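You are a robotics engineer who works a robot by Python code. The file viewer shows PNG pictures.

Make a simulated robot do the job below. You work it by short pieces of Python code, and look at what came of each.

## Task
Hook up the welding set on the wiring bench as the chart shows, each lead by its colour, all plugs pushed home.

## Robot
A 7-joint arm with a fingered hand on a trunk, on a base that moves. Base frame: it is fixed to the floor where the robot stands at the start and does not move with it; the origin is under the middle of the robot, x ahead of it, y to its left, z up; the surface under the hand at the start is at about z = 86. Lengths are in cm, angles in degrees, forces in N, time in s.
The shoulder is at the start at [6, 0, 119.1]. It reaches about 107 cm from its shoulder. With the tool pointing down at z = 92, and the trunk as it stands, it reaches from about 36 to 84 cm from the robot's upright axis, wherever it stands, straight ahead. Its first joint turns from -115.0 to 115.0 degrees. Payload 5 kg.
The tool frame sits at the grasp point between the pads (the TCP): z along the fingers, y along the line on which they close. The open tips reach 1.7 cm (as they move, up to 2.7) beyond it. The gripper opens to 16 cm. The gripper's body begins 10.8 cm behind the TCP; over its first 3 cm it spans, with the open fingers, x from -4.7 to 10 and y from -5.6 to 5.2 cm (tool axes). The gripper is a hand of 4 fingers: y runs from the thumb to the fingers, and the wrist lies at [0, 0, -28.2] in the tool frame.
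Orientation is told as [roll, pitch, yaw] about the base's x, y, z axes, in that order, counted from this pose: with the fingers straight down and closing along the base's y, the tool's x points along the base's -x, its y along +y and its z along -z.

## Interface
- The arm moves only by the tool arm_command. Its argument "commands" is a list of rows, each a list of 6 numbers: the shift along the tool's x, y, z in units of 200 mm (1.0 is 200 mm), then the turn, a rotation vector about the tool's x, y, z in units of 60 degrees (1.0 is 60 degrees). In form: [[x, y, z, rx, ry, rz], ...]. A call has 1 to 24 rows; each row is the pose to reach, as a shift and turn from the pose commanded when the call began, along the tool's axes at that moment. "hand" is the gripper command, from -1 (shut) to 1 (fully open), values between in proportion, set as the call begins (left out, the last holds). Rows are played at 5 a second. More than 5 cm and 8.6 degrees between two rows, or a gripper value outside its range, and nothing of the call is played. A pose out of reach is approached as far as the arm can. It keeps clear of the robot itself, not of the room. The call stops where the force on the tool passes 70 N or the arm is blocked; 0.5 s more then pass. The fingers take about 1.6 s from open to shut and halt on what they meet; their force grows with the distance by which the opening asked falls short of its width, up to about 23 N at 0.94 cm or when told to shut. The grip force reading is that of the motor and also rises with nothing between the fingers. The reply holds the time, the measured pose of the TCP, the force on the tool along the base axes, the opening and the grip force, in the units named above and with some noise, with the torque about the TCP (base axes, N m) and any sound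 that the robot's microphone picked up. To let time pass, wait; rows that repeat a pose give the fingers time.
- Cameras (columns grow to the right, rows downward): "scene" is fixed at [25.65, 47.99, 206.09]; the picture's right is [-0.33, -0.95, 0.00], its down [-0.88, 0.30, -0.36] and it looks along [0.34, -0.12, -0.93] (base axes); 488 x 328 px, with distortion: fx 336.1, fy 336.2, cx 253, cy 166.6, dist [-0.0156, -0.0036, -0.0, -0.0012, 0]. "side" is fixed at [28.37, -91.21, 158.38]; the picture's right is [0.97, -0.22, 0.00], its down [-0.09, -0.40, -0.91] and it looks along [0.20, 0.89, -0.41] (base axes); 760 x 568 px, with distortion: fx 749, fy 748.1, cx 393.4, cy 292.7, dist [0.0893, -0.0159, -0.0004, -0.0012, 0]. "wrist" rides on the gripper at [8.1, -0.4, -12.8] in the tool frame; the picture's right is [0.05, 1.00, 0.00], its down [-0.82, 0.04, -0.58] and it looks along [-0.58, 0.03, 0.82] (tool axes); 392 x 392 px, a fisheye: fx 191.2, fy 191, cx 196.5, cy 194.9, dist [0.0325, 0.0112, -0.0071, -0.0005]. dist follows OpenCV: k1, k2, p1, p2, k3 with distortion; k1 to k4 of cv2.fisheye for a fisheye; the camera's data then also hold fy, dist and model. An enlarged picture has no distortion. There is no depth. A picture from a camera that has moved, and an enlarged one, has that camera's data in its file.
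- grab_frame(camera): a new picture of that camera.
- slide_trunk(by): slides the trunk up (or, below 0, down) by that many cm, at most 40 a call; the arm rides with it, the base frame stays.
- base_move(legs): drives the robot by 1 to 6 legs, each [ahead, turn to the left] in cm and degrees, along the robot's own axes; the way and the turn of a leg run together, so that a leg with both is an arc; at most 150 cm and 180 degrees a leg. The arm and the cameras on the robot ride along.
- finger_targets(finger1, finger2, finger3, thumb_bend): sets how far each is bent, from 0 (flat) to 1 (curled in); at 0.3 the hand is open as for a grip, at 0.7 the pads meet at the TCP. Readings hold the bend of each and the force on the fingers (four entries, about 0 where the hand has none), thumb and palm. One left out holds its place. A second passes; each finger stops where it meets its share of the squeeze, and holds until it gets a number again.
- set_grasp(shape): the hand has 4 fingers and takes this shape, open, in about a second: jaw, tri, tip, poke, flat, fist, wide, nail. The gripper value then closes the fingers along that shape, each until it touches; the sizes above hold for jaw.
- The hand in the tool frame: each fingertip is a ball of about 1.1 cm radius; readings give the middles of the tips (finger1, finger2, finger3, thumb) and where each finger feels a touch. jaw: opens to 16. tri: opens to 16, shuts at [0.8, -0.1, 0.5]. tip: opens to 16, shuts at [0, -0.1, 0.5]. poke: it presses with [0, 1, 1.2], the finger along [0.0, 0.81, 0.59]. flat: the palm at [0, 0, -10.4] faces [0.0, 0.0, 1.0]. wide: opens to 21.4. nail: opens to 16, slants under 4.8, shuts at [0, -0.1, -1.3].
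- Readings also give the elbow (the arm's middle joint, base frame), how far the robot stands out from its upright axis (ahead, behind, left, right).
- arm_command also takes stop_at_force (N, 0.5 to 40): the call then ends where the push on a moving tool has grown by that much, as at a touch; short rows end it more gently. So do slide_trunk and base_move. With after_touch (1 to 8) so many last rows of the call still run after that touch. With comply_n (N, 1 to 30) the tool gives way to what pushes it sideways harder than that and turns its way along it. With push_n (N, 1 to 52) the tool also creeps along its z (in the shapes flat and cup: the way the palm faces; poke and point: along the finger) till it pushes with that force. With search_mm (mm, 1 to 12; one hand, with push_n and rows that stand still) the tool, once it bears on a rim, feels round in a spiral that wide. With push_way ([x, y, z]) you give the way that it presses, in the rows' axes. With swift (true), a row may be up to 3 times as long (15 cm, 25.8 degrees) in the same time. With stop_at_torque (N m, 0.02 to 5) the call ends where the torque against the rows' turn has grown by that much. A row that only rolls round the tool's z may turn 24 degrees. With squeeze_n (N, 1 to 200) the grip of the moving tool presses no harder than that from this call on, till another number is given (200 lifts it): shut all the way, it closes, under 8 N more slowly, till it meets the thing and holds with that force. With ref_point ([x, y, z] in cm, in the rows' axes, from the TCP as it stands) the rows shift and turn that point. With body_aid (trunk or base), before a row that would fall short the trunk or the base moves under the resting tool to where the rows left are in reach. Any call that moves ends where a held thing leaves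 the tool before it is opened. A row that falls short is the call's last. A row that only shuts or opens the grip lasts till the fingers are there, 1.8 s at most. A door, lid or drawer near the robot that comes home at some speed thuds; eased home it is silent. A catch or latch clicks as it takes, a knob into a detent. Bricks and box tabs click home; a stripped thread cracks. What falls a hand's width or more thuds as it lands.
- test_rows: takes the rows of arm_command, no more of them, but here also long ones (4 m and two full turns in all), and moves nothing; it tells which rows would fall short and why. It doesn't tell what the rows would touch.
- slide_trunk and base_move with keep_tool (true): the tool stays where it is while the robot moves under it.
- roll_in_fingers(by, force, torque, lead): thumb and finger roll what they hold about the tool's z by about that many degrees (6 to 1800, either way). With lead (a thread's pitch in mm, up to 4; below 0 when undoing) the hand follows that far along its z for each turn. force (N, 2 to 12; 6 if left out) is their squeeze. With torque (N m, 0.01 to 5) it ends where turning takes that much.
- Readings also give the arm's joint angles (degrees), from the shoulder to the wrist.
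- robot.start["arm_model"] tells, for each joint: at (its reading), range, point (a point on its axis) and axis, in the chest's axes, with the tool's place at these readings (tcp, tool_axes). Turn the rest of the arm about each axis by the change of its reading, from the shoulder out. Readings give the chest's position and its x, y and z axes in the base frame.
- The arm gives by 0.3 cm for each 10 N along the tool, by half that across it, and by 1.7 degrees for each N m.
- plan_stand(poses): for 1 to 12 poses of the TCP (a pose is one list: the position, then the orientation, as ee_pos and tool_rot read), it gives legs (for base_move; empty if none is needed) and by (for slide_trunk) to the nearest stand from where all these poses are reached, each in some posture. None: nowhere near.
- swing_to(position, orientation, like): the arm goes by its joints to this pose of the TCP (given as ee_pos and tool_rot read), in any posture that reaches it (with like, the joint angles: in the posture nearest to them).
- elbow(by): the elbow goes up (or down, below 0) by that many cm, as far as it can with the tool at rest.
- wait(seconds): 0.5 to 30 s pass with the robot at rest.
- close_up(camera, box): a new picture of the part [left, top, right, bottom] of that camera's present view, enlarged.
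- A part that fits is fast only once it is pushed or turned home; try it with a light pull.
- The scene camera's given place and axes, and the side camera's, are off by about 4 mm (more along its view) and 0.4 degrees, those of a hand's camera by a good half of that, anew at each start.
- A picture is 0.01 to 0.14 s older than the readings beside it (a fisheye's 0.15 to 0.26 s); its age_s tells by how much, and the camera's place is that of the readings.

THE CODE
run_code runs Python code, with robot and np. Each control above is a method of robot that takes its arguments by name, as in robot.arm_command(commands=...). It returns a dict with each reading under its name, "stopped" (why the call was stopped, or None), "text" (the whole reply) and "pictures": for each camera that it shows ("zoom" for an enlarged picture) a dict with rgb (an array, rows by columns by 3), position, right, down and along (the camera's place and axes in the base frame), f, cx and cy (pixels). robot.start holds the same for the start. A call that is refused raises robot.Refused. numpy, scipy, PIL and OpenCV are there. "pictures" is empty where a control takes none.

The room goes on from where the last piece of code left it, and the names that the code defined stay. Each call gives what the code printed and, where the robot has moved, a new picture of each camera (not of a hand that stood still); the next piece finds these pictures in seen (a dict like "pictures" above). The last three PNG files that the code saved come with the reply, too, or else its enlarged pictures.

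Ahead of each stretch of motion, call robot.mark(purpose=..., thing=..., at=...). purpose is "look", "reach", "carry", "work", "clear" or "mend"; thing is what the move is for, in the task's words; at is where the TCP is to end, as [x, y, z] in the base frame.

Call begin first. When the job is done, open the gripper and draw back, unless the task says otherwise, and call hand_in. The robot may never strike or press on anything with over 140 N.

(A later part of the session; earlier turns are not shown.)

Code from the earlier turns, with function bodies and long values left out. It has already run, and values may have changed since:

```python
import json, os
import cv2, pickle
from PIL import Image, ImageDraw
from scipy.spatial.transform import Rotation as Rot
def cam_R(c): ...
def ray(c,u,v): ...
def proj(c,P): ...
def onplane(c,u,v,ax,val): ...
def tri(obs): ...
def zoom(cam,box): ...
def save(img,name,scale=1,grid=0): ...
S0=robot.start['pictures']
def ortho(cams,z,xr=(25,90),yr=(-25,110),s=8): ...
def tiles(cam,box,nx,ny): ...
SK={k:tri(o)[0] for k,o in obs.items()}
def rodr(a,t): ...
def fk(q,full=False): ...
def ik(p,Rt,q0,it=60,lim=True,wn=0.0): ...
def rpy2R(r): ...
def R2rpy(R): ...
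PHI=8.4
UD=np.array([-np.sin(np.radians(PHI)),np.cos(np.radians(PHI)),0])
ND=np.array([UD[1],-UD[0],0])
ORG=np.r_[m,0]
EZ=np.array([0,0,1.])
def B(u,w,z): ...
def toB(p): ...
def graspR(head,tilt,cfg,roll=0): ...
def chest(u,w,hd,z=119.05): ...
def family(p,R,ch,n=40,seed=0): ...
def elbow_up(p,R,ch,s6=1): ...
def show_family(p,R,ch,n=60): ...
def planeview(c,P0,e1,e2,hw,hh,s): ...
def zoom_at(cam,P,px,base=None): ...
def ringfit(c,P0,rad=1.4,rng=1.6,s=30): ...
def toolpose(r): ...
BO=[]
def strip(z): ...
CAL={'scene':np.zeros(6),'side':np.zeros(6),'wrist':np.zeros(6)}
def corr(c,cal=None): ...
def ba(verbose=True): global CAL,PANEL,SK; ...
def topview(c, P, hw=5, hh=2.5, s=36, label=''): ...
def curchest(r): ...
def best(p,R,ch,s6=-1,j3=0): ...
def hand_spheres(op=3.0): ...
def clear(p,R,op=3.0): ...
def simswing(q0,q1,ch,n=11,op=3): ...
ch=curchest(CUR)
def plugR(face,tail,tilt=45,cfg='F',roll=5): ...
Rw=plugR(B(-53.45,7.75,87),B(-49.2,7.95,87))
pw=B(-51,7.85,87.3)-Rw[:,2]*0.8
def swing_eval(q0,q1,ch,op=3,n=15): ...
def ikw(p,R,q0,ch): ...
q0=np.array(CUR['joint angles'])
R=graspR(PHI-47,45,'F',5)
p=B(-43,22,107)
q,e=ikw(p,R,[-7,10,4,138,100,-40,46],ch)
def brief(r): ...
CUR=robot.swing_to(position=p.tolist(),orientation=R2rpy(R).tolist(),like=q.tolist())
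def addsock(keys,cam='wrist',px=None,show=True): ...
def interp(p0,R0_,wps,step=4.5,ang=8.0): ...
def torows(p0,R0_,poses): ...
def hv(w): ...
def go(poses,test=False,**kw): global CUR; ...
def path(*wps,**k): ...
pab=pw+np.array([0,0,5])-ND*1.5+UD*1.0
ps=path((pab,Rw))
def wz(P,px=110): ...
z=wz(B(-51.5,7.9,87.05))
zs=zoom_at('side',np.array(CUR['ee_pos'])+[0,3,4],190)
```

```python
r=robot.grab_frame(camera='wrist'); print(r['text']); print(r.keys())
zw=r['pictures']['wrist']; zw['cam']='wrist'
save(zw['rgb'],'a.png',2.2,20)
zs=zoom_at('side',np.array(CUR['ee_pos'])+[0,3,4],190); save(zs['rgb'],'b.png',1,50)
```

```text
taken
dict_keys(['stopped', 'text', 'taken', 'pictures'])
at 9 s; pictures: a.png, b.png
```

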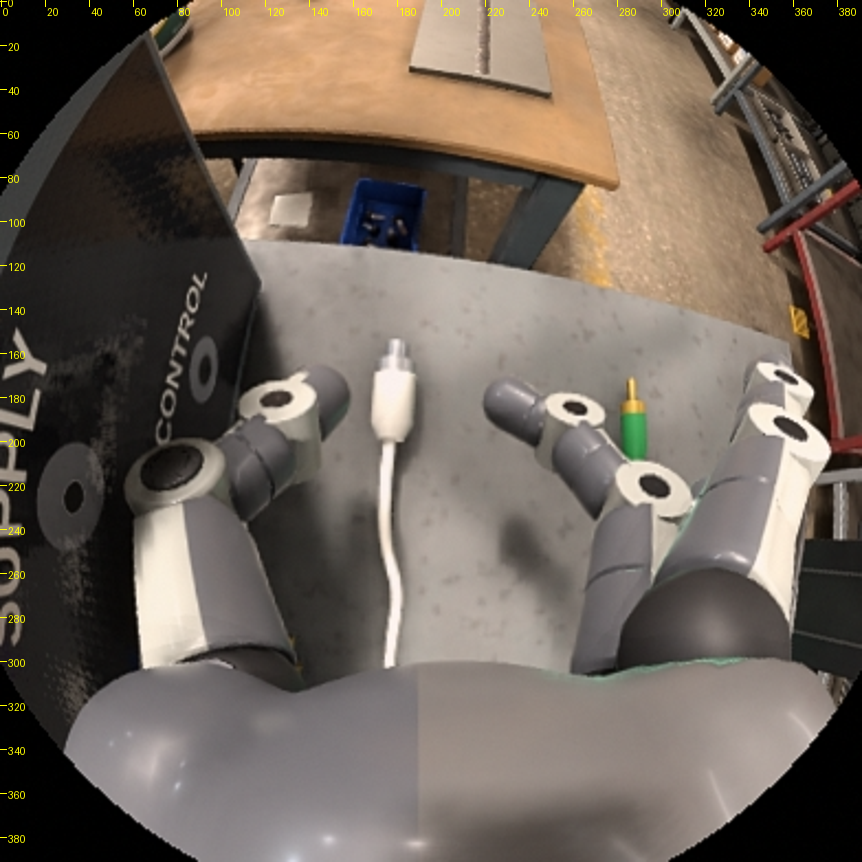

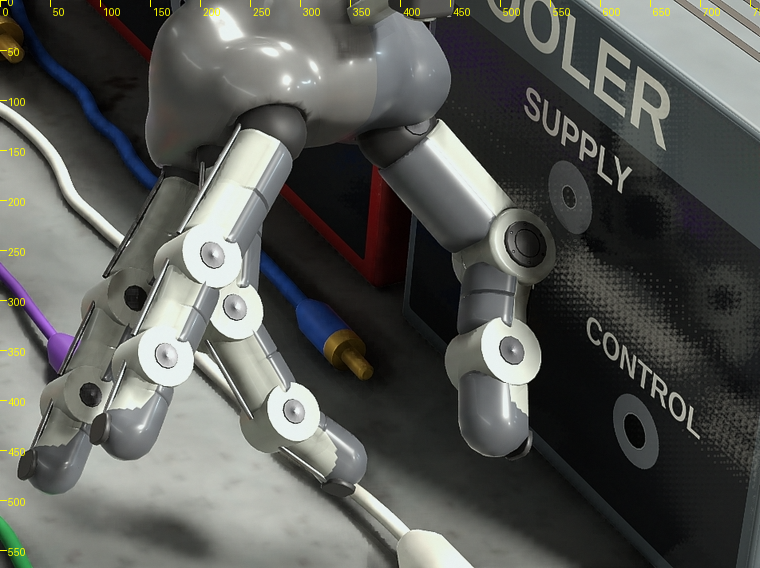

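```python
p,R=toolpose(CUR)
def intool(P): p,R=toolpose(CUR); return R.T@(np.array(P)-p)
def ontoolplane(c,u,v,x=0):
    p,R=toolpose(CUR); o,d=ray(c,u,v); o=R.T@(o-p); d=R.T@d; return o+d*(x-o[0])/d[0]
cw=corr(zw); cs=corr(zs)
print('finger tip',ontoolplane(cw,232,184),'thumb tip',ontoolplane(cw,143,181))
for nm,a,b in (('thumb k1',(77,212),(525,243)),('thumb k2',(125,180.5),(511,349)),('f2 k1',(297,220),(235,308)),('f2 k2',(261,185),(294,410)),('f1 k1',(359,194.5),(212,254)),('f1 k2',(356.5,170.5),(166,355))):
    P,e=tri([(cw,*a),(cs,*b)]); print(nm,intool(P),e,toB(P))
print('thumb k1 outer',ontoolplane(cw,57,222,1.2),'inner',ontoolplane(cw,102,215,1.2))
Image.new('RGB',(8,8)).save('n.png')
```

```text
finger tip [0.   3.02 0.56] thumb tip [ 0.   -4.29  0.37]
thumb k1 [ 1.46 -6.58 -5.61] [0.1, 0.1] [-46.33   2.35  97.36]
thumb k2 [ 1.28 -4.78 -1.89] [0.16, 0.16] [-48.91   4.29  94.78]
f2 k1 [ 1.15  6.1  -5.07] [0.06, 0.06] [-46.99  15.02  97.9 ]
f2 k2 [ 1.08  4.84 -1.19] [0.06, 0.06] [-49.64  13.91  95.  ]
f1 k1 [ 4.17  8.19 -6.55] [0.07, 0.07] [-48.16  16.78 101.25]
f1 k2 [ 4.13 10.95 -3.41] [0.1, 0.1] [-50.47  19.63  99.25]
thumb k1 outer [ 1.2  -7.86 -6.27] inner [ 1.2  -5.24 -5.34]
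at 9 s; pictures: n.png
```

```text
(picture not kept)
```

```python
CUR=robot.wait(seconds=0.5); brief(CUR); print(CUR['fingertips'],CUR['bend'])
zw=robot.grab_frame(camera='wrist')['pictures']['wrist']; zw['cam']='wrist'
save(zw['rgb'][130:330],'a.png',2.2,20)
zs=zoom_at('side',np.array(CUR['ee_pos'])+[0,3,4],190); save(zs['rgb'],'b.png',1,50)
```

```text
t 9.4 stop None | B [-49.46   9.21  92.81] rot [7.0, 44.7, 106.1] F [-0.3, 0.1, -0.5] M [0.02, -0.01, -0.01] w 3.36 g 0.2 q [-11  53   1  86 146 -72  54]
    ['mean force: [-0.1, -0.26, -0.2]']
[[2.97, 12.12, -1.11], [-0.02, 2.33, 0.52], [-3.04, 12.27, -1.14], [0.06, -3.04, 0.44]] [0.03, 0.64, 0.03, 0.61]
at 9 s; pictures: scene, wrist, side, a.png, b.png
```

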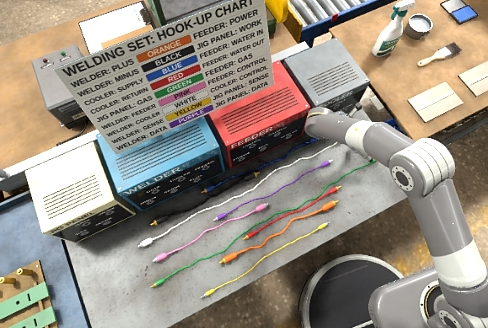

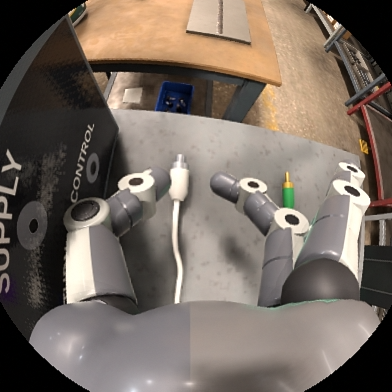

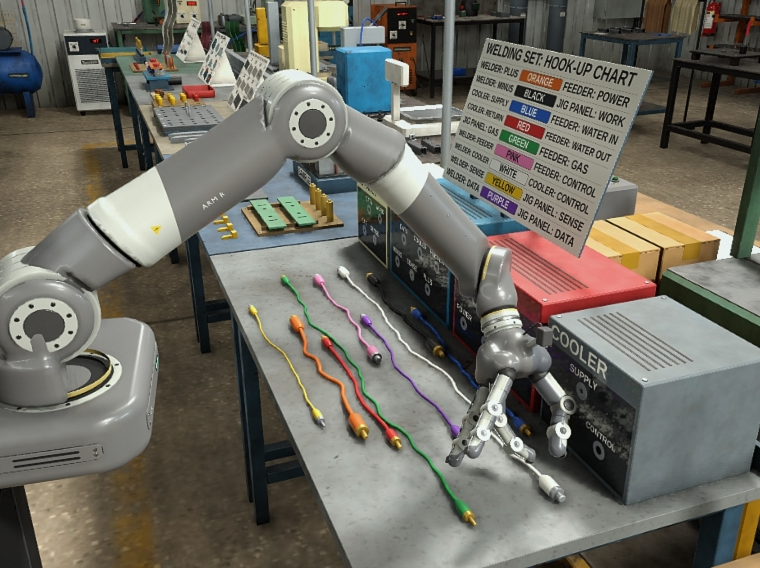

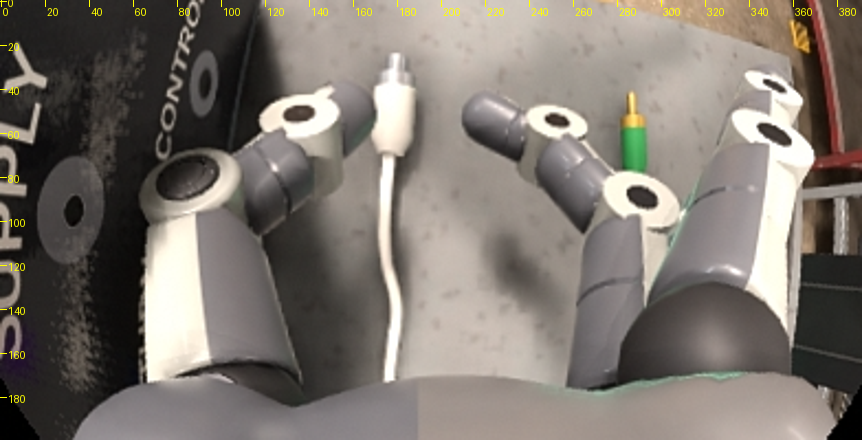

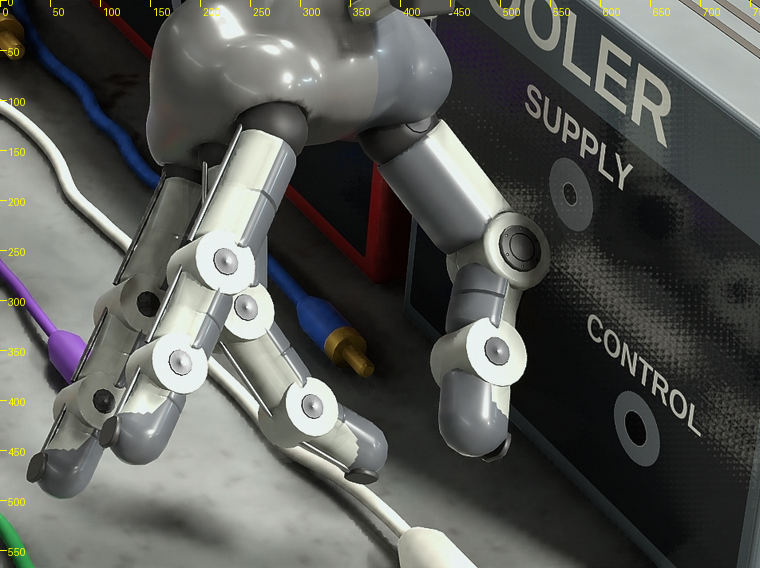

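```python
def hand_spheres(op=3.0):
    S=[]
    def cap(a,b,r,n=5):
        for t in np.linspace(0,1,n): S.append([*(np.array(a)*(1-t)+np.array(b)*t),r])
    for x in (3,-3): cap([x,3.8,-10.4],[x,7.9,-6.3],1.2); cap([x,7.9,-6.3],[x,10.6,-3.1],1.15); cap([x,10.6,-3.1],[x,12.2,-1.12],1.12,3)
    h=op/2+1.1; f=h-0.4*min(1,op/3.4); t=h+0.3*min(1,op/3.4)
    I=lambda v,xs,ys: float(np.interp(v,xs,ys))
    fk1=[0,I(f,[1.1,2.3,3,9],[5.2,5.7,6.1,7.3]),-5.0]; fk2=[0,I(f,[1.1,2.3,3,9],[3.3,4.3,4.84,8.8]),I(f,[1.1,3,9],[-0.9,-1.2,-2])]
    tk1=[0,-I(t,[1.3,3.04,4.3,9.3],[5.5,6.15,6.58,8.2]),-5.6]; tk2=[0,-I(t,[1.3,3.04,4.3,9.3],[2.7,4.0,4.8,8.9]),-1.9]
    cap([0,3.8,-10.4],fk1,1.2); cap(fk1,fk2,1.15); cap(fk2,[0,f,0.52],1.1,3)
    cap([0,-3.0,-10.4],tk1,1.42); cap(tk1,tk2,1.25); cap(tk2,[0,-t,0.44],1.1,3)
    for x in (-2.2,2.2):
        for y in (-2.8,2.5): cap([x,y,-13],[x,y,-16],2.8,2)
    cap([5,0,-14],[8.9,-0.4,-14],1.0,3); S.append([8.8,-0.4,-13.6,2.0])
    cap([0,0,-19],[0,0,-24],4,3); S.append([0,0,-28.2,6.5])
    return np.array(S)
def pickpose(face,tail,g,tilt=42,cfg='F',roll=5.5,yoff=-0.35,op=3.4,zt=86.0,gap=0.0,skew=0):
    a=np.array(face)-np.array(tail); a[2]=0; a/=np.linalg.norm(a)
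    R=graspR(np.degrees(np.arctan2(a[1],a[0]))+skew,tilt,cfg,roll); c=np.array(face)-a*g
    p=c-R@np.array([0,yoff,0.48]); S=hand_spheres(op); P=S[:,:3]@R.T+p; p[2]+=zt+gap-(P[:,2]-S[:,3]).min()
    return p,R
pw,Rw=pickpose(B(-53.3,7.85,87.05),B(-49.1,8.0,87.05),2.65,yoff=-0.55)
print(toB(pw),clear(pw,Rw,3.4), toB(pw+Rw@np.array([-3,12.2,-1.12])),toB(pw+Rw@np.array([0,-3.04,.44])))
go(path((pw+[0,0,2.6]-ND*0.1,Rw,2.0),(pw+[0,0,0.9],Rw,1.0)))
go(path((pw-[0,0,0.6],Rw,0.25)),stop_at_force=2.5); print(CUR['fingertips'],CUR['finger forces'],CUR['text'][-300:])
z=wz(B(-51.5,7.9,87.05),130); save(topview(corr(z),B(-51.5,7.9,87.05),5,4.5,45),'a.png')
zs=zoom_at('side',np.array(CUR['ee_pos'])+[-3,0,2],170); save(zs['rgb'],'b.png')
```

```text
[-50.35   8.47  87.72] (np.float64(-0.0), np.float64(1.01), np.float64(13.4)) [-47.81  20.82  87.72] [-50.54   5.47  87.11]
t 10.7 stop None | B [-50.39   8.48  88.78] rot [7.4, 41.9, 105.2] F [-0.5, -0.2, -0.5] M [0.02, -0.02, 0.01] w 3.56 g 0.0 q [ -8  57   2  81 146 -70  52]
    ["joints allow a turn about the tool's z of: [130.0, -250.0]"]
t 12.0 stop stopped in row 4: the force on the tool changed by as much as was asked; the commanded pose now lies on the row's line, as far along as the tool got | B [-50.44   8.41  88.22] rot [7.3, 41.9, 105.2] F [0.0, -0.2, 0.8] M [0.01, -0.06, 0.02] w 3.54 g 0.0 q [ -8  58   2  81 146 -70  52]
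    ['touch: [-, -, -, [-0.72, -3.34, 1.98]]', "joints allow a turn about the tool's z of: [130.0, -250.0]", "stopped in row 4: the force on the tool changed by as much as was asked; the commanded pose now lies on the row's line, as far along as the tool got"]
[[2.97, 12.12, -1.11], [0.0, 2.88, 0.51], [-3.04, 12.27, -1.14], [0.0, -3.15, 0.43]] [0.1, 0.1, 0.1, 0.0, 1.1, 0.0] -0.2]
stands out: [78.5, 30.2, 34.5, 34.5]
chest position: [-0.02, 0.05, 119.03]
chest axes: [[1.0, 0.0, 0.0], [0.0, 1.0, -0.0001], [0.0, 0.0001, 1.0]]
stopped in row 4: the force on the tool changed by as much as was asked; the commanded pose now lies on the row's line, as far along as the tool got
at 12 s; pictures: scene, wrist, side, a.png, b.png
```

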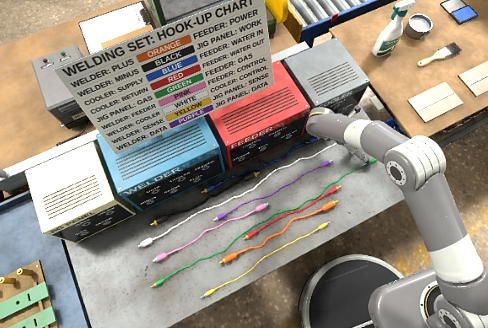

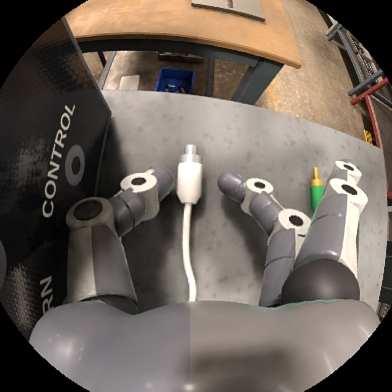

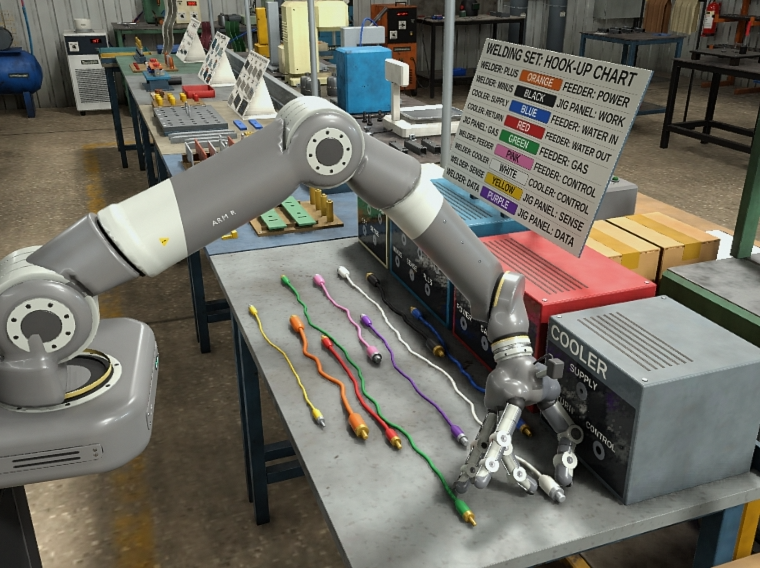

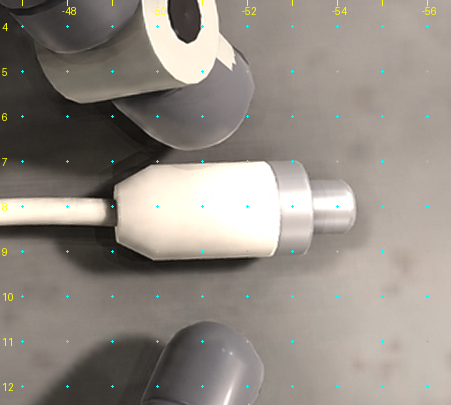

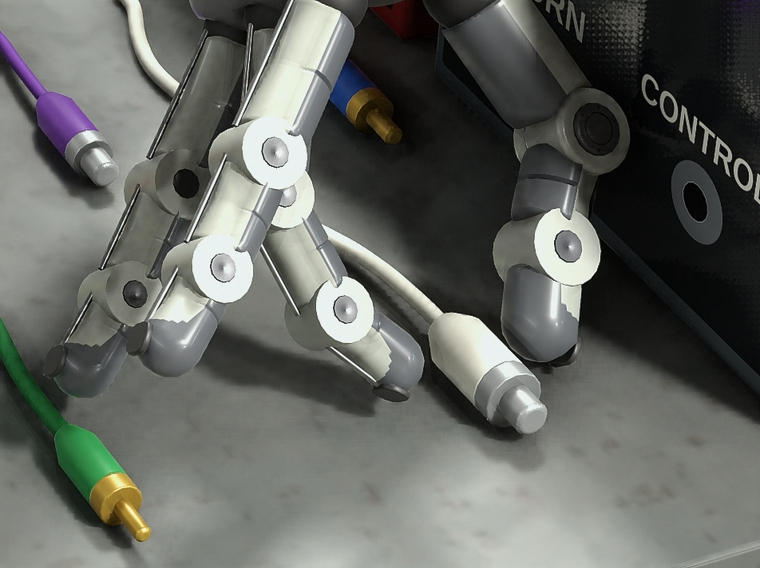

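```python
_hs=hand_spheres
def hand_spheres(op=3.0):
    S=_hs(op); h=op/2+1.1; f=h-0.2; t=h+0.2
    N=[[x,-t-0.15,1.9,0.12] for x in (-0.62,0.62)]+[[x,f-0.45,1.9,0.12] for x in (-0.62,0.62)]
    return np.vstack([S,N])
print(clear(*toolpose(CUR),3.5))
pw,Rw=pickpose(B(-53.4,8.03,87.05),B(-49.1,8.12,87.05),2.65,roll=3.5,yoff=-0.3,op=2.1,gap=-0.08)
print(toB(pw),clear(pw,Rw,2.1))
go([(pw,Rw)]*6,hand=-1); print(CUR['fingertips'],CUR['finger forces'],CUR['bend'])
z=wz(B(-51.5,7.9,87.05),130); save(topview(corr(z),B(-51.5,7.9,87.05),5,4.5,45),'a.png')
zs=zoom_at('side',np.array(CUR['ee_pos'])+[-1,0,1],126); save(zs['rgb'],'b.png')
```

```text
(np.float64(-0.02), np.float64(0.93), np.float64(13.4))
[-50.44   8.37  88.02] (np.float64(-0.08), np.float64(1.26), np.float64(13.8))
t 13.7 stop None | B [-50.43   8.39  88.13] rot [4.9, 41.9, 102.9] F [0.8, -0.9, 3.0] M [-0.01, 0.0, -0.02] w 1.5 g 11.7 q [ -9  58   1  82 145 -68  54]
    ['mean force: [0.95, 0.29, 2.97]', 'touch: [-, [-0.16, 0.76, 0.65], -, [-0.26, -1.22, 0.69]]', "joints allow a turn about the tool's z of: [130.0, -250.0]"]
[[2.98, 11.33, -0.53], [-0.04, 1.47, 0.53], [-2.98, 11.25, -0.55], [0.0, -2.0, 0.45]] [0.1, 19.0, 0.1, 0.1, 18.4, 0.1] [0.11, 0.68, 0.11, 0.66]
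at 14 s; pictures: scene, wrist, side, a.png, b.png
```

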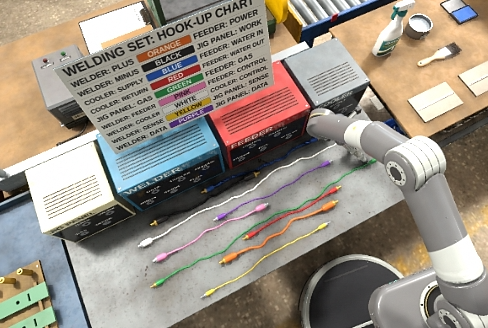

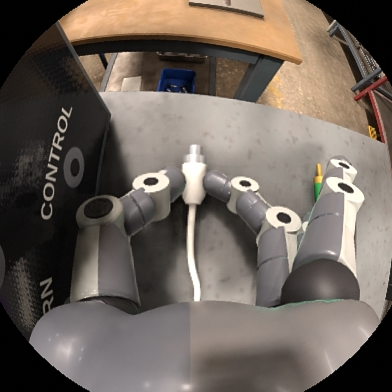

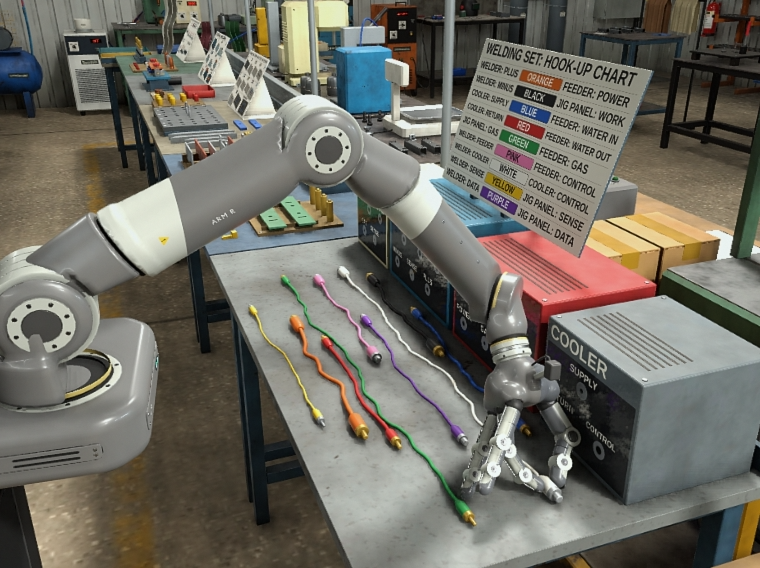

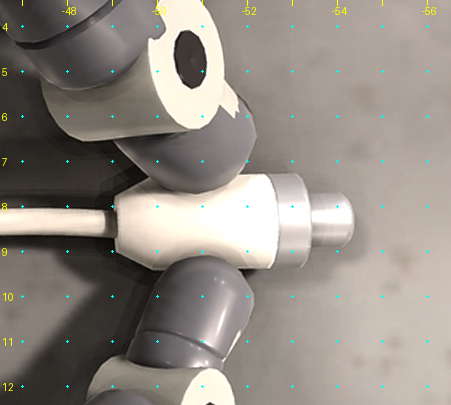

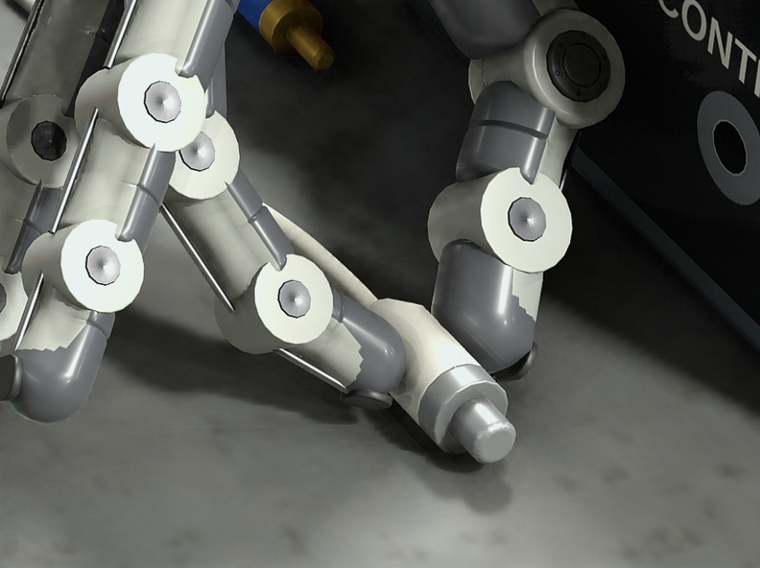

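```python
robot.mark(purpose='carry', thing='white lead, right plug to COOLER CONTROL', at=(SK['C_CONTROL']-2.8*ND).tolist())
p,R=toolpose(CUR); b=toB(p)
ps=path((B(b[0],b[1]+0.4,b[2]+1.2),R,0.6),(B(b[0]-4,b[1]+1.2,b[2]+3),R,1.6),(B(-80,11,92),R,3.0))
print(len(ps),min(clear(*x,op=1.5)[1] for x in ps))
go(ps); print(CUR['fingertips'],CUR['finger forces'],CUR['bend'])
def topmap(name='map.png',z=86.6,ur=(-75,65),wr=(-4,44),s=8,cams=None):
    if cams is None:
        cams=[]
        for i in range(4):
            for j in range(2):
                uc=ur[1]-(i+.5)*(ur[1]-ur[0])/4; wc=wr[0]+(j+.5)*(wr[1]-wr[0])/2
                cams.append(corr(zoom_at('scene',B(uc,wc,z),max(100,(ur[1]-ur[0])/4*3.9,(wr[1]-wr[0])/2*5.2),base=S0['scene'])))
    us=np.arange(ur[1],ur[0],-1/s); ws=np.arange(wr[0],wr[1],1/s); Uu,Ww=np.meshgrid(us,ws)
    P=ORG+Uu.ravel()[:,None]*UD-Ww.ravel()[:,None]*ND+z*EZ; out=np.zeros((*Uu.shape,3),np.uint8)
    for c in cams:
        uv=proj(c,P).reshape(*Uu.shape,2).astype(np.float32); h,w=c['rgb'].shape[:2]
        im=cv2.remap(c['rgb'],uv[...,0],uv[...,1],cv2.INTER_CUBIC); m=(uv[...,0]>1)&(uv[...,0]<w-2)&(uv[...,1]>1)&(uv[...,1]<h-2); out[m]=im[m]
    im=Image.fromarray(out); d=ImageDraw.Draw(im); st=10 if s<12 else 5
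    for u in range(int(np.ceil(ur[0]/st))*st,int(ur[1]),st):
        x=(ur[1]-u)*s; d.text((x-6,0),str(u),fill=(255,255,0))
        for w in range(int(np.ceil(wr[0]/st))*st,int(wr[1]),st):
            y=(w-wr[0])*s; d.ellipse([x-1,y-1,x+1,y+1],fill=(0,255,255))
    for w in range(int(np.ceil(wr[0]/st))*st,int(wr[1]),st): d.text((0,(w-wr[0])*s-5),str(w),fill=(255,255,0))
    im.save(name)
topmap()
```

```text
15 1.54
t 17.2 stop None | B [-79.77  11.08  91.64] rot [5.1, 41.7, 102.9] F [0.5, 0.1, 0.5] M [0.02, 0.01, 0.0] w 1.28 g 10.4 q [ 17  59   0  73 136 -55  28]
    ['touch: [-, [-0.15, 0.85, 0.79], -, [-0.31, -1.17, 0.71]]', "joints allow a turn about the tool's z of: [160.0, -210.0]"]
[[3.01, 9.66, 0.42], [0.01, 1.55, 0.62], [-2.99, 10.53, -0.07], [0.0, -2.0, 0.45]] [0.1, 8.7, 0.0, 0.1, 8.1, 0.0] [0.26, 0.67, 0.17, 0.66]
at 17 s; pictures: scene, wrist, side, map.png
```

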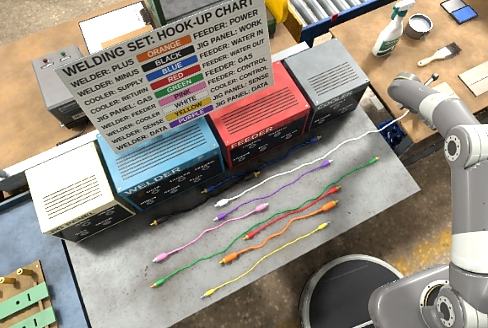

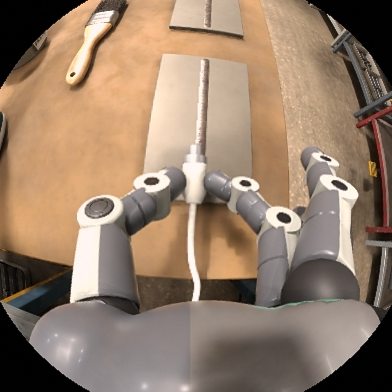

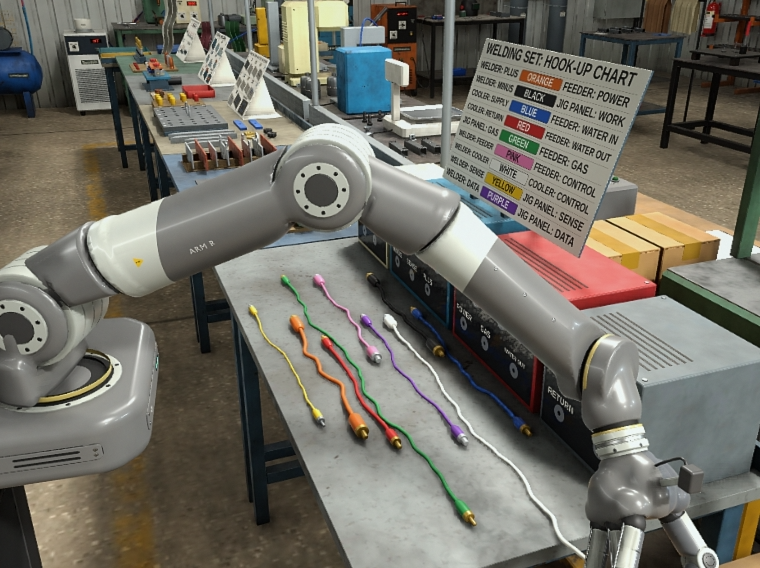

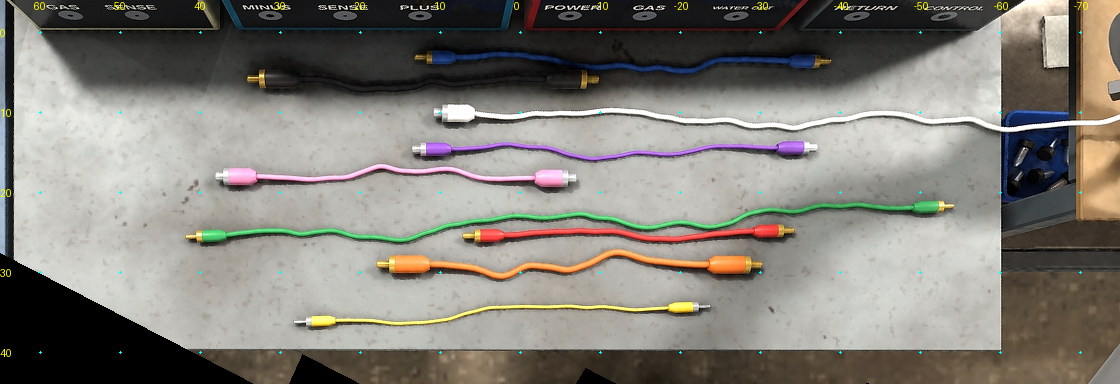

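```python
w1=dict(seen['wrist']); w1['cam']='wrist'; w1=corr(w1)
sc=dict(S0['scene']); sc['cam']='scene'; sc=corr(sc)
# brush handle hole and plate corner
print(tri([(w1,76,76),(sc,434,57)]))
print(toB(tri([(w1,76,76),(sc,434,57)])[0]))
print(toB(tri([(w1,161,54),(sc,451,106)])[0]),tri([(w1,161,54),(sc,451,106)])[1], toB(tri([(w1,161,54),(sc,437,85)])[0]),tri([(w1,161,54),(sc,437,85)])[1])
z=wz(np.array(CUR['ee_pos']),110); save(z['rgb'],'a.png')
zs=zoom('scene',[380,30,488,130]); save(zs['rgb'],'b.png')
```

```text
(array([ 87.28, -48.97,  93.59]), [2.6, 2.6])
[-92.72  -2.52  93.59]
[-91.83  11.97  91.08] [5.5, 5.5] [-84.24   8.95  99.48] [0.97, 0.97]
at 17 s; pictures: a.png, b.png
```

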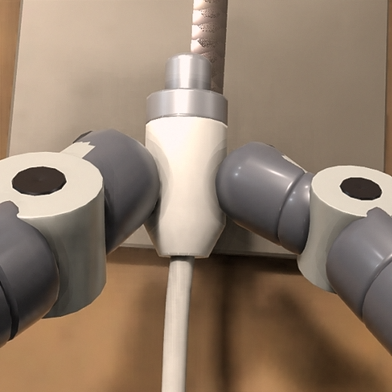

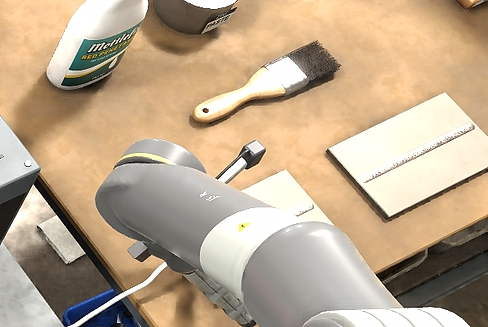

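```python
zs['cam']='scene'; zc=corr(zs)
P,e=tri([(w1,76,77),(zc,205,110)]); print('brush hole',toB(P),e)
P,e=tri([(w1,161,54),(zc,287,170)]); print('plate corner',toB(P),e)
P,e=tri([(w1,170,27),(zc,327,150)]); print('plate2 corner',toB(P),e)
print(toB(onplane(zc,100,262,2,P[2])), clear(*toolpose(CUR),1.5))
```

```text
brush hole [-96.29  -6.96  85.78] [0.14, 0.14]
plate corner [-101.14    5.31   84.84] [0.17, 0.17]
plate2 corner [-105.49    6.09   87.19] [0.05, 0.05]
[-69.03   6.32  87.19] (np.float64(3.55), np.float64(5.57), np.float64(36.6))
at 17 s; pictures: none, as the robot has not moved
```

```python
def spline(p0,R0_,wps,step=4.0,ang=7.5):
    """smooth path through waypoints (p,R)"""
    from scipy.interpolate import CubicSpline
    from scipy.spatial.transform import RotationSpline
    P=np.array([p0]+[w[0] for w in wps],float); Rs=Rot.from_matrix(np.array([R0_]+[w[1] for w in wps]))
    d=np.maximum(np.linalg.norm(np.diff(P,axis=0),axis=1)/step,np.degrees((Rs[1:]*Rs[:-1].inv()).magnitude())/ang); t=np.r_[0,np.cumsum(np.maximum(d,1e-3))]
    from scipy.interpolate import PchipInterpolator
    cs=PchipInterpolator(t,np.array([toB(x) for x in P])); from scipy.spatial.transform import Slerp; rs=Slerp(t,Rs)
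    tt=np.linspace(0,t[-1],400); Pp=np.array([B(*x) for x in cs(tt)]); Rr=rs(np.clip(tt,0,t[-1]))
    dd=np.maximum(np.linalg.norm(np.diff(Pp,axis=0),axis=1)/step,np.degrees((Rr[1:]*Rr[:-1].inv()).magnitude())/ang); s=np.r_[0,np.cumsum(dd)]
    n=max(1,int(np.ceil(s[-1]-1e-6))); ts=np.interp(np.linspace(0,s[-1],n+1)[1:],s,tt)
    return [(B(*cs(x)),rs(min(x,t[-1])).as_matrix()) for x in ts]
def flow(*wps,**k): return spline(*toolpose(CUR),wps,**k)
def Rz(a): return rodr(EZ,np.radians(a))
p,R=toolpose(CUR)
ps=flow((B(-85.5,12,95),Rz(5)@R),(B(-78,20,99),Rz(30)@R),(B(-62,22,97),Rz(65)@R),(B(-50.6,11,92.5),Rz(88.8)@R),step=3.5,ang=7)
print(len(ps),[clear(*x,op=1.5)[:2] for x in ps][::3]); t=go(ps,test=True); print(t)
if t.startswith('every row'):
    go(ps); print(CUR['fingertips'],CUR['finger forces'],CUR['bend'])
    topmap()
```

```text
16 [(np.float64(4.92), np.float64(7.81)), (np.float64(9.62), np.float64(17.96)), (np.float64(10.77), np.float64(19.67)), (np.float64(9.48), np.float64(20.34)), (np.float64(7.21), np.float64(17.15)), (np.float64(4.41), np.float64(9.51))]
every row is in reach
fingertips at the last pose, as now bent (base frame): [[71.5, -18.4, 94.9], [68.3, -11.0, 92.3], [67.0, -20.2, 91.3], [67.7, -7.4, 92.2]]
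t 20.9 stop None | B [-50.66  11.08  92.69] rot [5.2, 41.8, -168.3] F [-0.2, -0.7, -0.1] M [0.02, 0.0, 0.02] w 1.27 g 14.6 q [ 42  40  32 122  13 -20  53]
    ['touch: [-, [-0.2, 0.94, 0.81], -, [-0.28, -1.03, 0.66]]', "joints allow a turn about the tool's z of: [200.0, -360.0]"]
[[2.98, 9.37, 0.44], [-0.01, 1.47, 0.58], [-2.99, 10.53, -0.07], [0.07, -1.88, 0.41]] [0.0, 18.7, 0.0, 0.0, 18.2, 0.1] [0.27, 0.68, 0.17, 0.66]
at 22 s; pictures: scene, wrist, side, map.png
```

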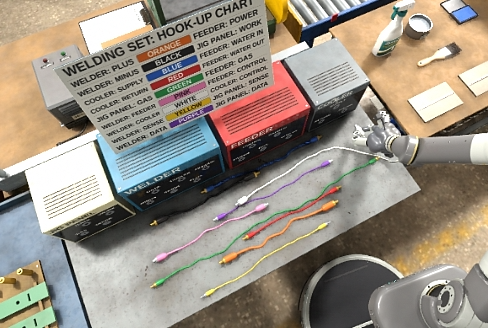

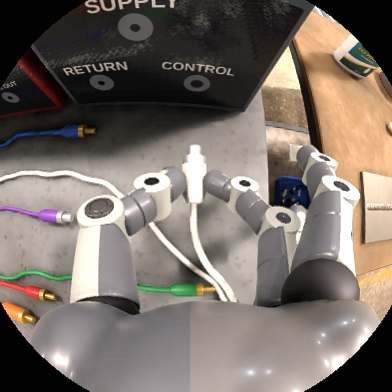

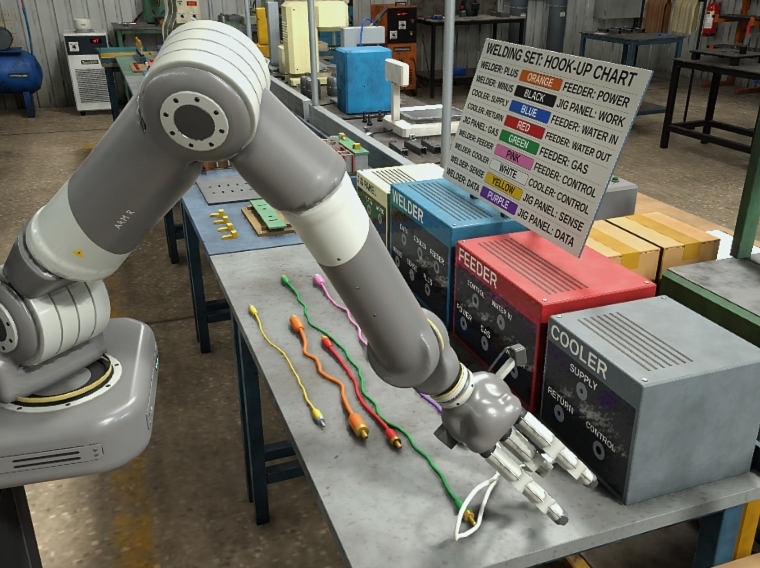

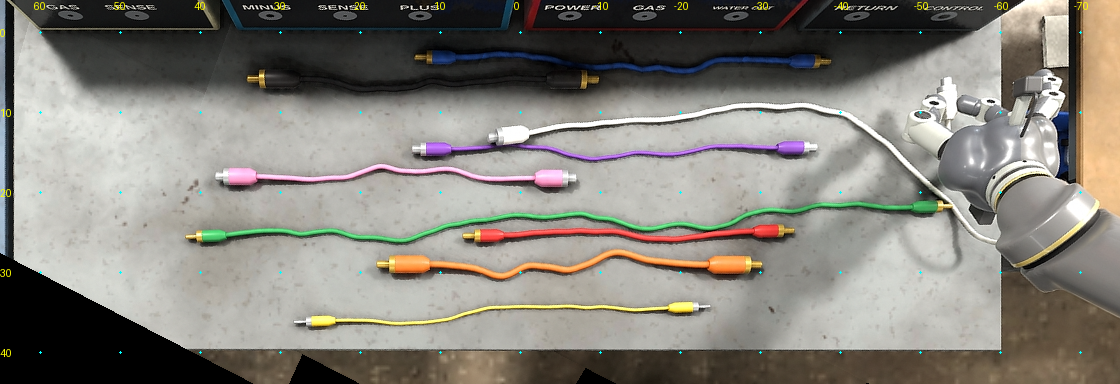

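```python
CUR=robot.finger_targets(finger1=0,finger3=0); brief(CUR); print(CUR['fingertips'],CUR['finger forces'],CUR['bend'])
seen_w=robot.grab_frame(camera='wrist')['pictures']['wrist']; seen['wrist']=seen_w
addsock(['C_SUPPLY','C_RETURN','C_CONTROL','F_WOUT']); s=ba()
p,R=toolpose(CUR); pc=p+R@np.array([-0.3,-0.25,0.85])
zw=wz(pc+ND*0.8,90); save(zw['rgb'],'a.png',1.5,20)
zs=zoom_at('side',pc+ND*0.8,126); save(zs['rgb'],'b.png',1,50)
zc=zoom_at('scene',pc+ND*0.8,60); save(zc['rgb'],'c.png',1,50)
```

```text
t 22.5 stop None | B [-50.67  11.1   92.67] rot [5.1, 41.9, -168.4] F [1.2, -0.3, 0.4] M [-0.04, 0.03, -0.03] w 13.08 g 8.7 q [ 43  40  33 122  12 -20  54]
    ['mean force: [0.01, -0.27, -0.04]', 'touch: [-, [-0.21, 0.83, 0.79], -, [-0.26, -1.1, 0.68]]']
[[3.01, 12.26, -1.19], [-0.03, 1.64, 0.61], [-3.02, 10.98, -0.28], [0.0, -2.01, 0.36]] [0.1, 8.6, 0.1, 0.0, 8.4, 0.1] [0.04, 0.68, 0.13, 0.66]
C_SUPPLY wrist off [-0.17  0.    0.16] 1.39 20.0 72 True
C_RETURN wrist off [-0.26  0.    0.24] 1.39 20.0 72 True
C_CONTROL wrist off [-0.12  0.    0.25] 1.39 20.0 72 True
F_WOUT wrist off [-0.51  0.    0.24] 1.39 20.0 72 True
rms 0.47 max 2.4
{'scene': array([-0.13, -0.1 ,  0.53,  0.14, -0.24, -0.12]), 'side': array([ 0.01,  0.16,  0.15, -0.  ,  0.1 ,  0.04]), 'wrist': array([-0.07,  0.05,  0.38,  0.49,  0.32,  0.1 ])}
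slope deg -0.08 w0,zl,zu [-0.5  90.59 97.61] sd [0.12 0.11 0.11] 0.05 wu [-0.01 -0.    0.    0.  ]
{'C_SUPPLY': -45.11, 'C_RETURN': -40.11, 'C_CONTROL': -50.64, 'F_CONTROL': -10.07, 'F_WIN': -20.08, 'F_POWER': -5.56, 'F_GAS': -14.57, 'F_WOUT': -25.6, 'W_MINUS': 30.49, 'W_SENSE': 21.49, 'W_PLUS': 12.47, 'W_FEEDER': 7.97, 'W_COOLER': 16.96, 'W_DATA': 26.48, 'J_GAS': 54.54, 'J_SENSE': 46.53, 'J_DATA': 50.53, 'J_WORK': 42.5}
at 23 s; pictures: scene, wrist, side, a.png, b.png, c.png
```

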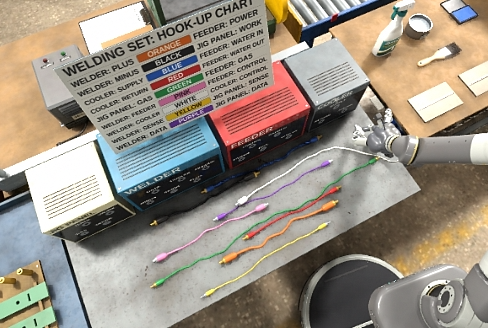

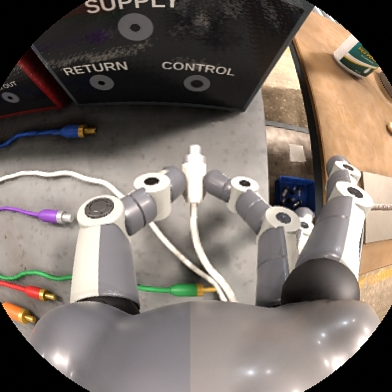

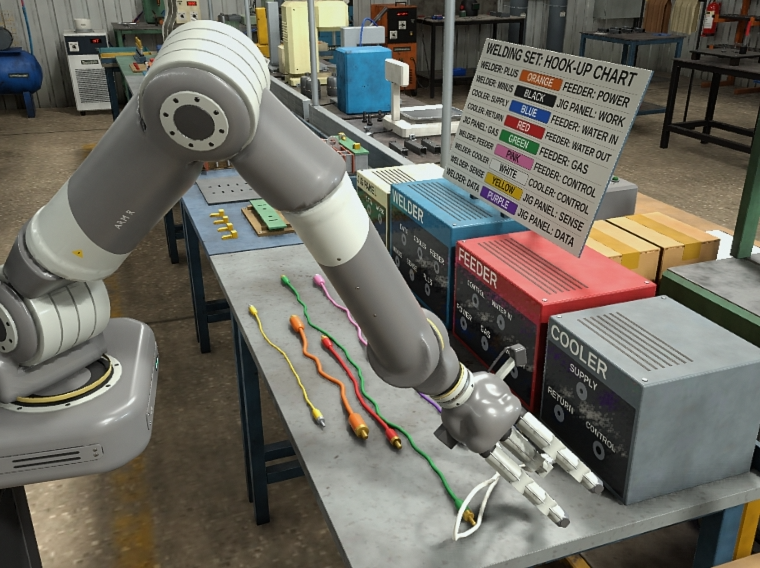

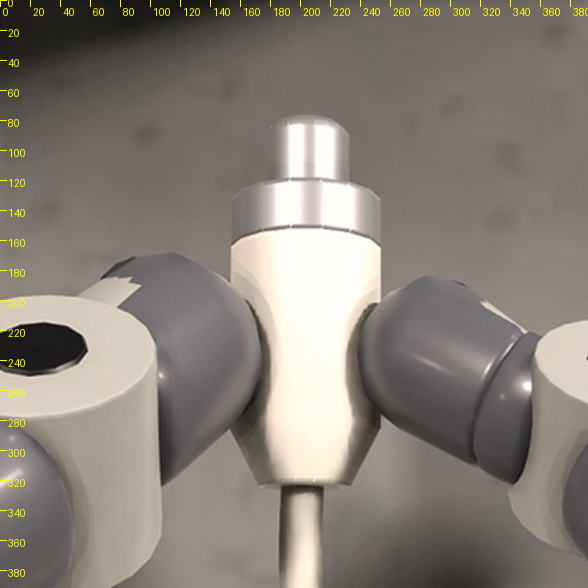

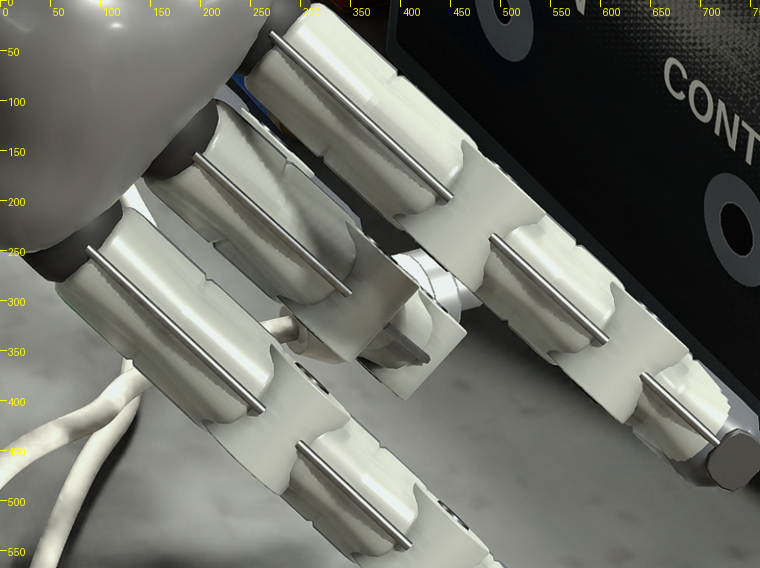

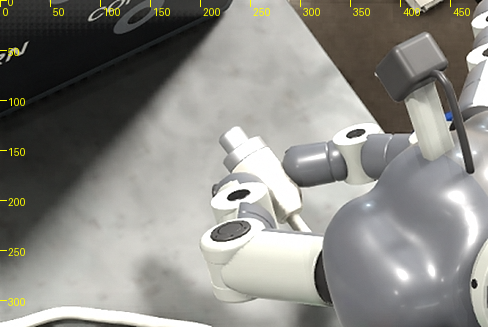

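```python
print([f for f in sorted(os.listdir('.')) if 'zoom' not in f])
def sphere_outline(c,C,r,n=60):
    d=C-c['position']; L=np.linalg.norm(d); d/=L; a=np.cross(d,[0,0.3,1]); a/=np.linalg.norm(a); b=np.cross(d,a)
    rr=r*np.sqrt(1-(r/L)**2); cc=C-d*r*r/L; th=np.linspace(0,2*np.pi,n)
    return proj(c,cc+rr*(np.cos(th)[:,None]*a+np.sin(th)[:,None]*b))
def overlay(c,curves,scale=2,crop=None):
    im=Image.fromarray(c['rgb']).resize((int(c['rgb'].shape[1]*scale),int(c['rgb'].shape[0]*scale)),Image.BICUBIC); d=ImageDraw.Draw(im)
    for pts,col in curves:
        for u,v in np.atleast_2d(pts): d.ellipse([(u+.5)*scale-.8,(v+.5)*scale-.8,(u+.5)*scale+.8,(v+.5)*scale+.8],fill=col)
    return im.crop([int(x*scale) for x in crop]) if crop else im
p,R=toolpose(CUR); ft=np.array(CUR['fingertips'])@R.T+p
zz=wz(pc,200)
old={'wrist':np.array([0.02,-0.15,-0.05,0.13,0.31,0.09])}
cv=[(sphere_outline(corr(zw,cal),ft[i],1.1),col) for cal,col in ((CAL,(255,0,0)),(old,(0,255,0))) for i in (1,3)]
overlay(zw,cv,2,[0,120,392,340]).save('a.png')
z1=wz(ft[0],70); z3=wz(ft[2],70)
cv=[(sphere_outline(corr(z1,cal),ft[i],1.1),col) for cal,col in ((CAL,(255,0,0)),(old,(0,255,0))) for i in (0,2)]
overlay(z1,cv,1.5).save('b.png')
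```

```text
['.link', '.mark', '.new', '.shown', 'a.png', 'b.png', 'c.png', 'map.png', 'n.png', 'now.json', 'o1.png', 'o2.png', 'o3.png', 'pics', 'pl1.png', 'pl2.png', 'printed.txt', 'rings.png']
at 23 s; pictures: a.png, b.png
```

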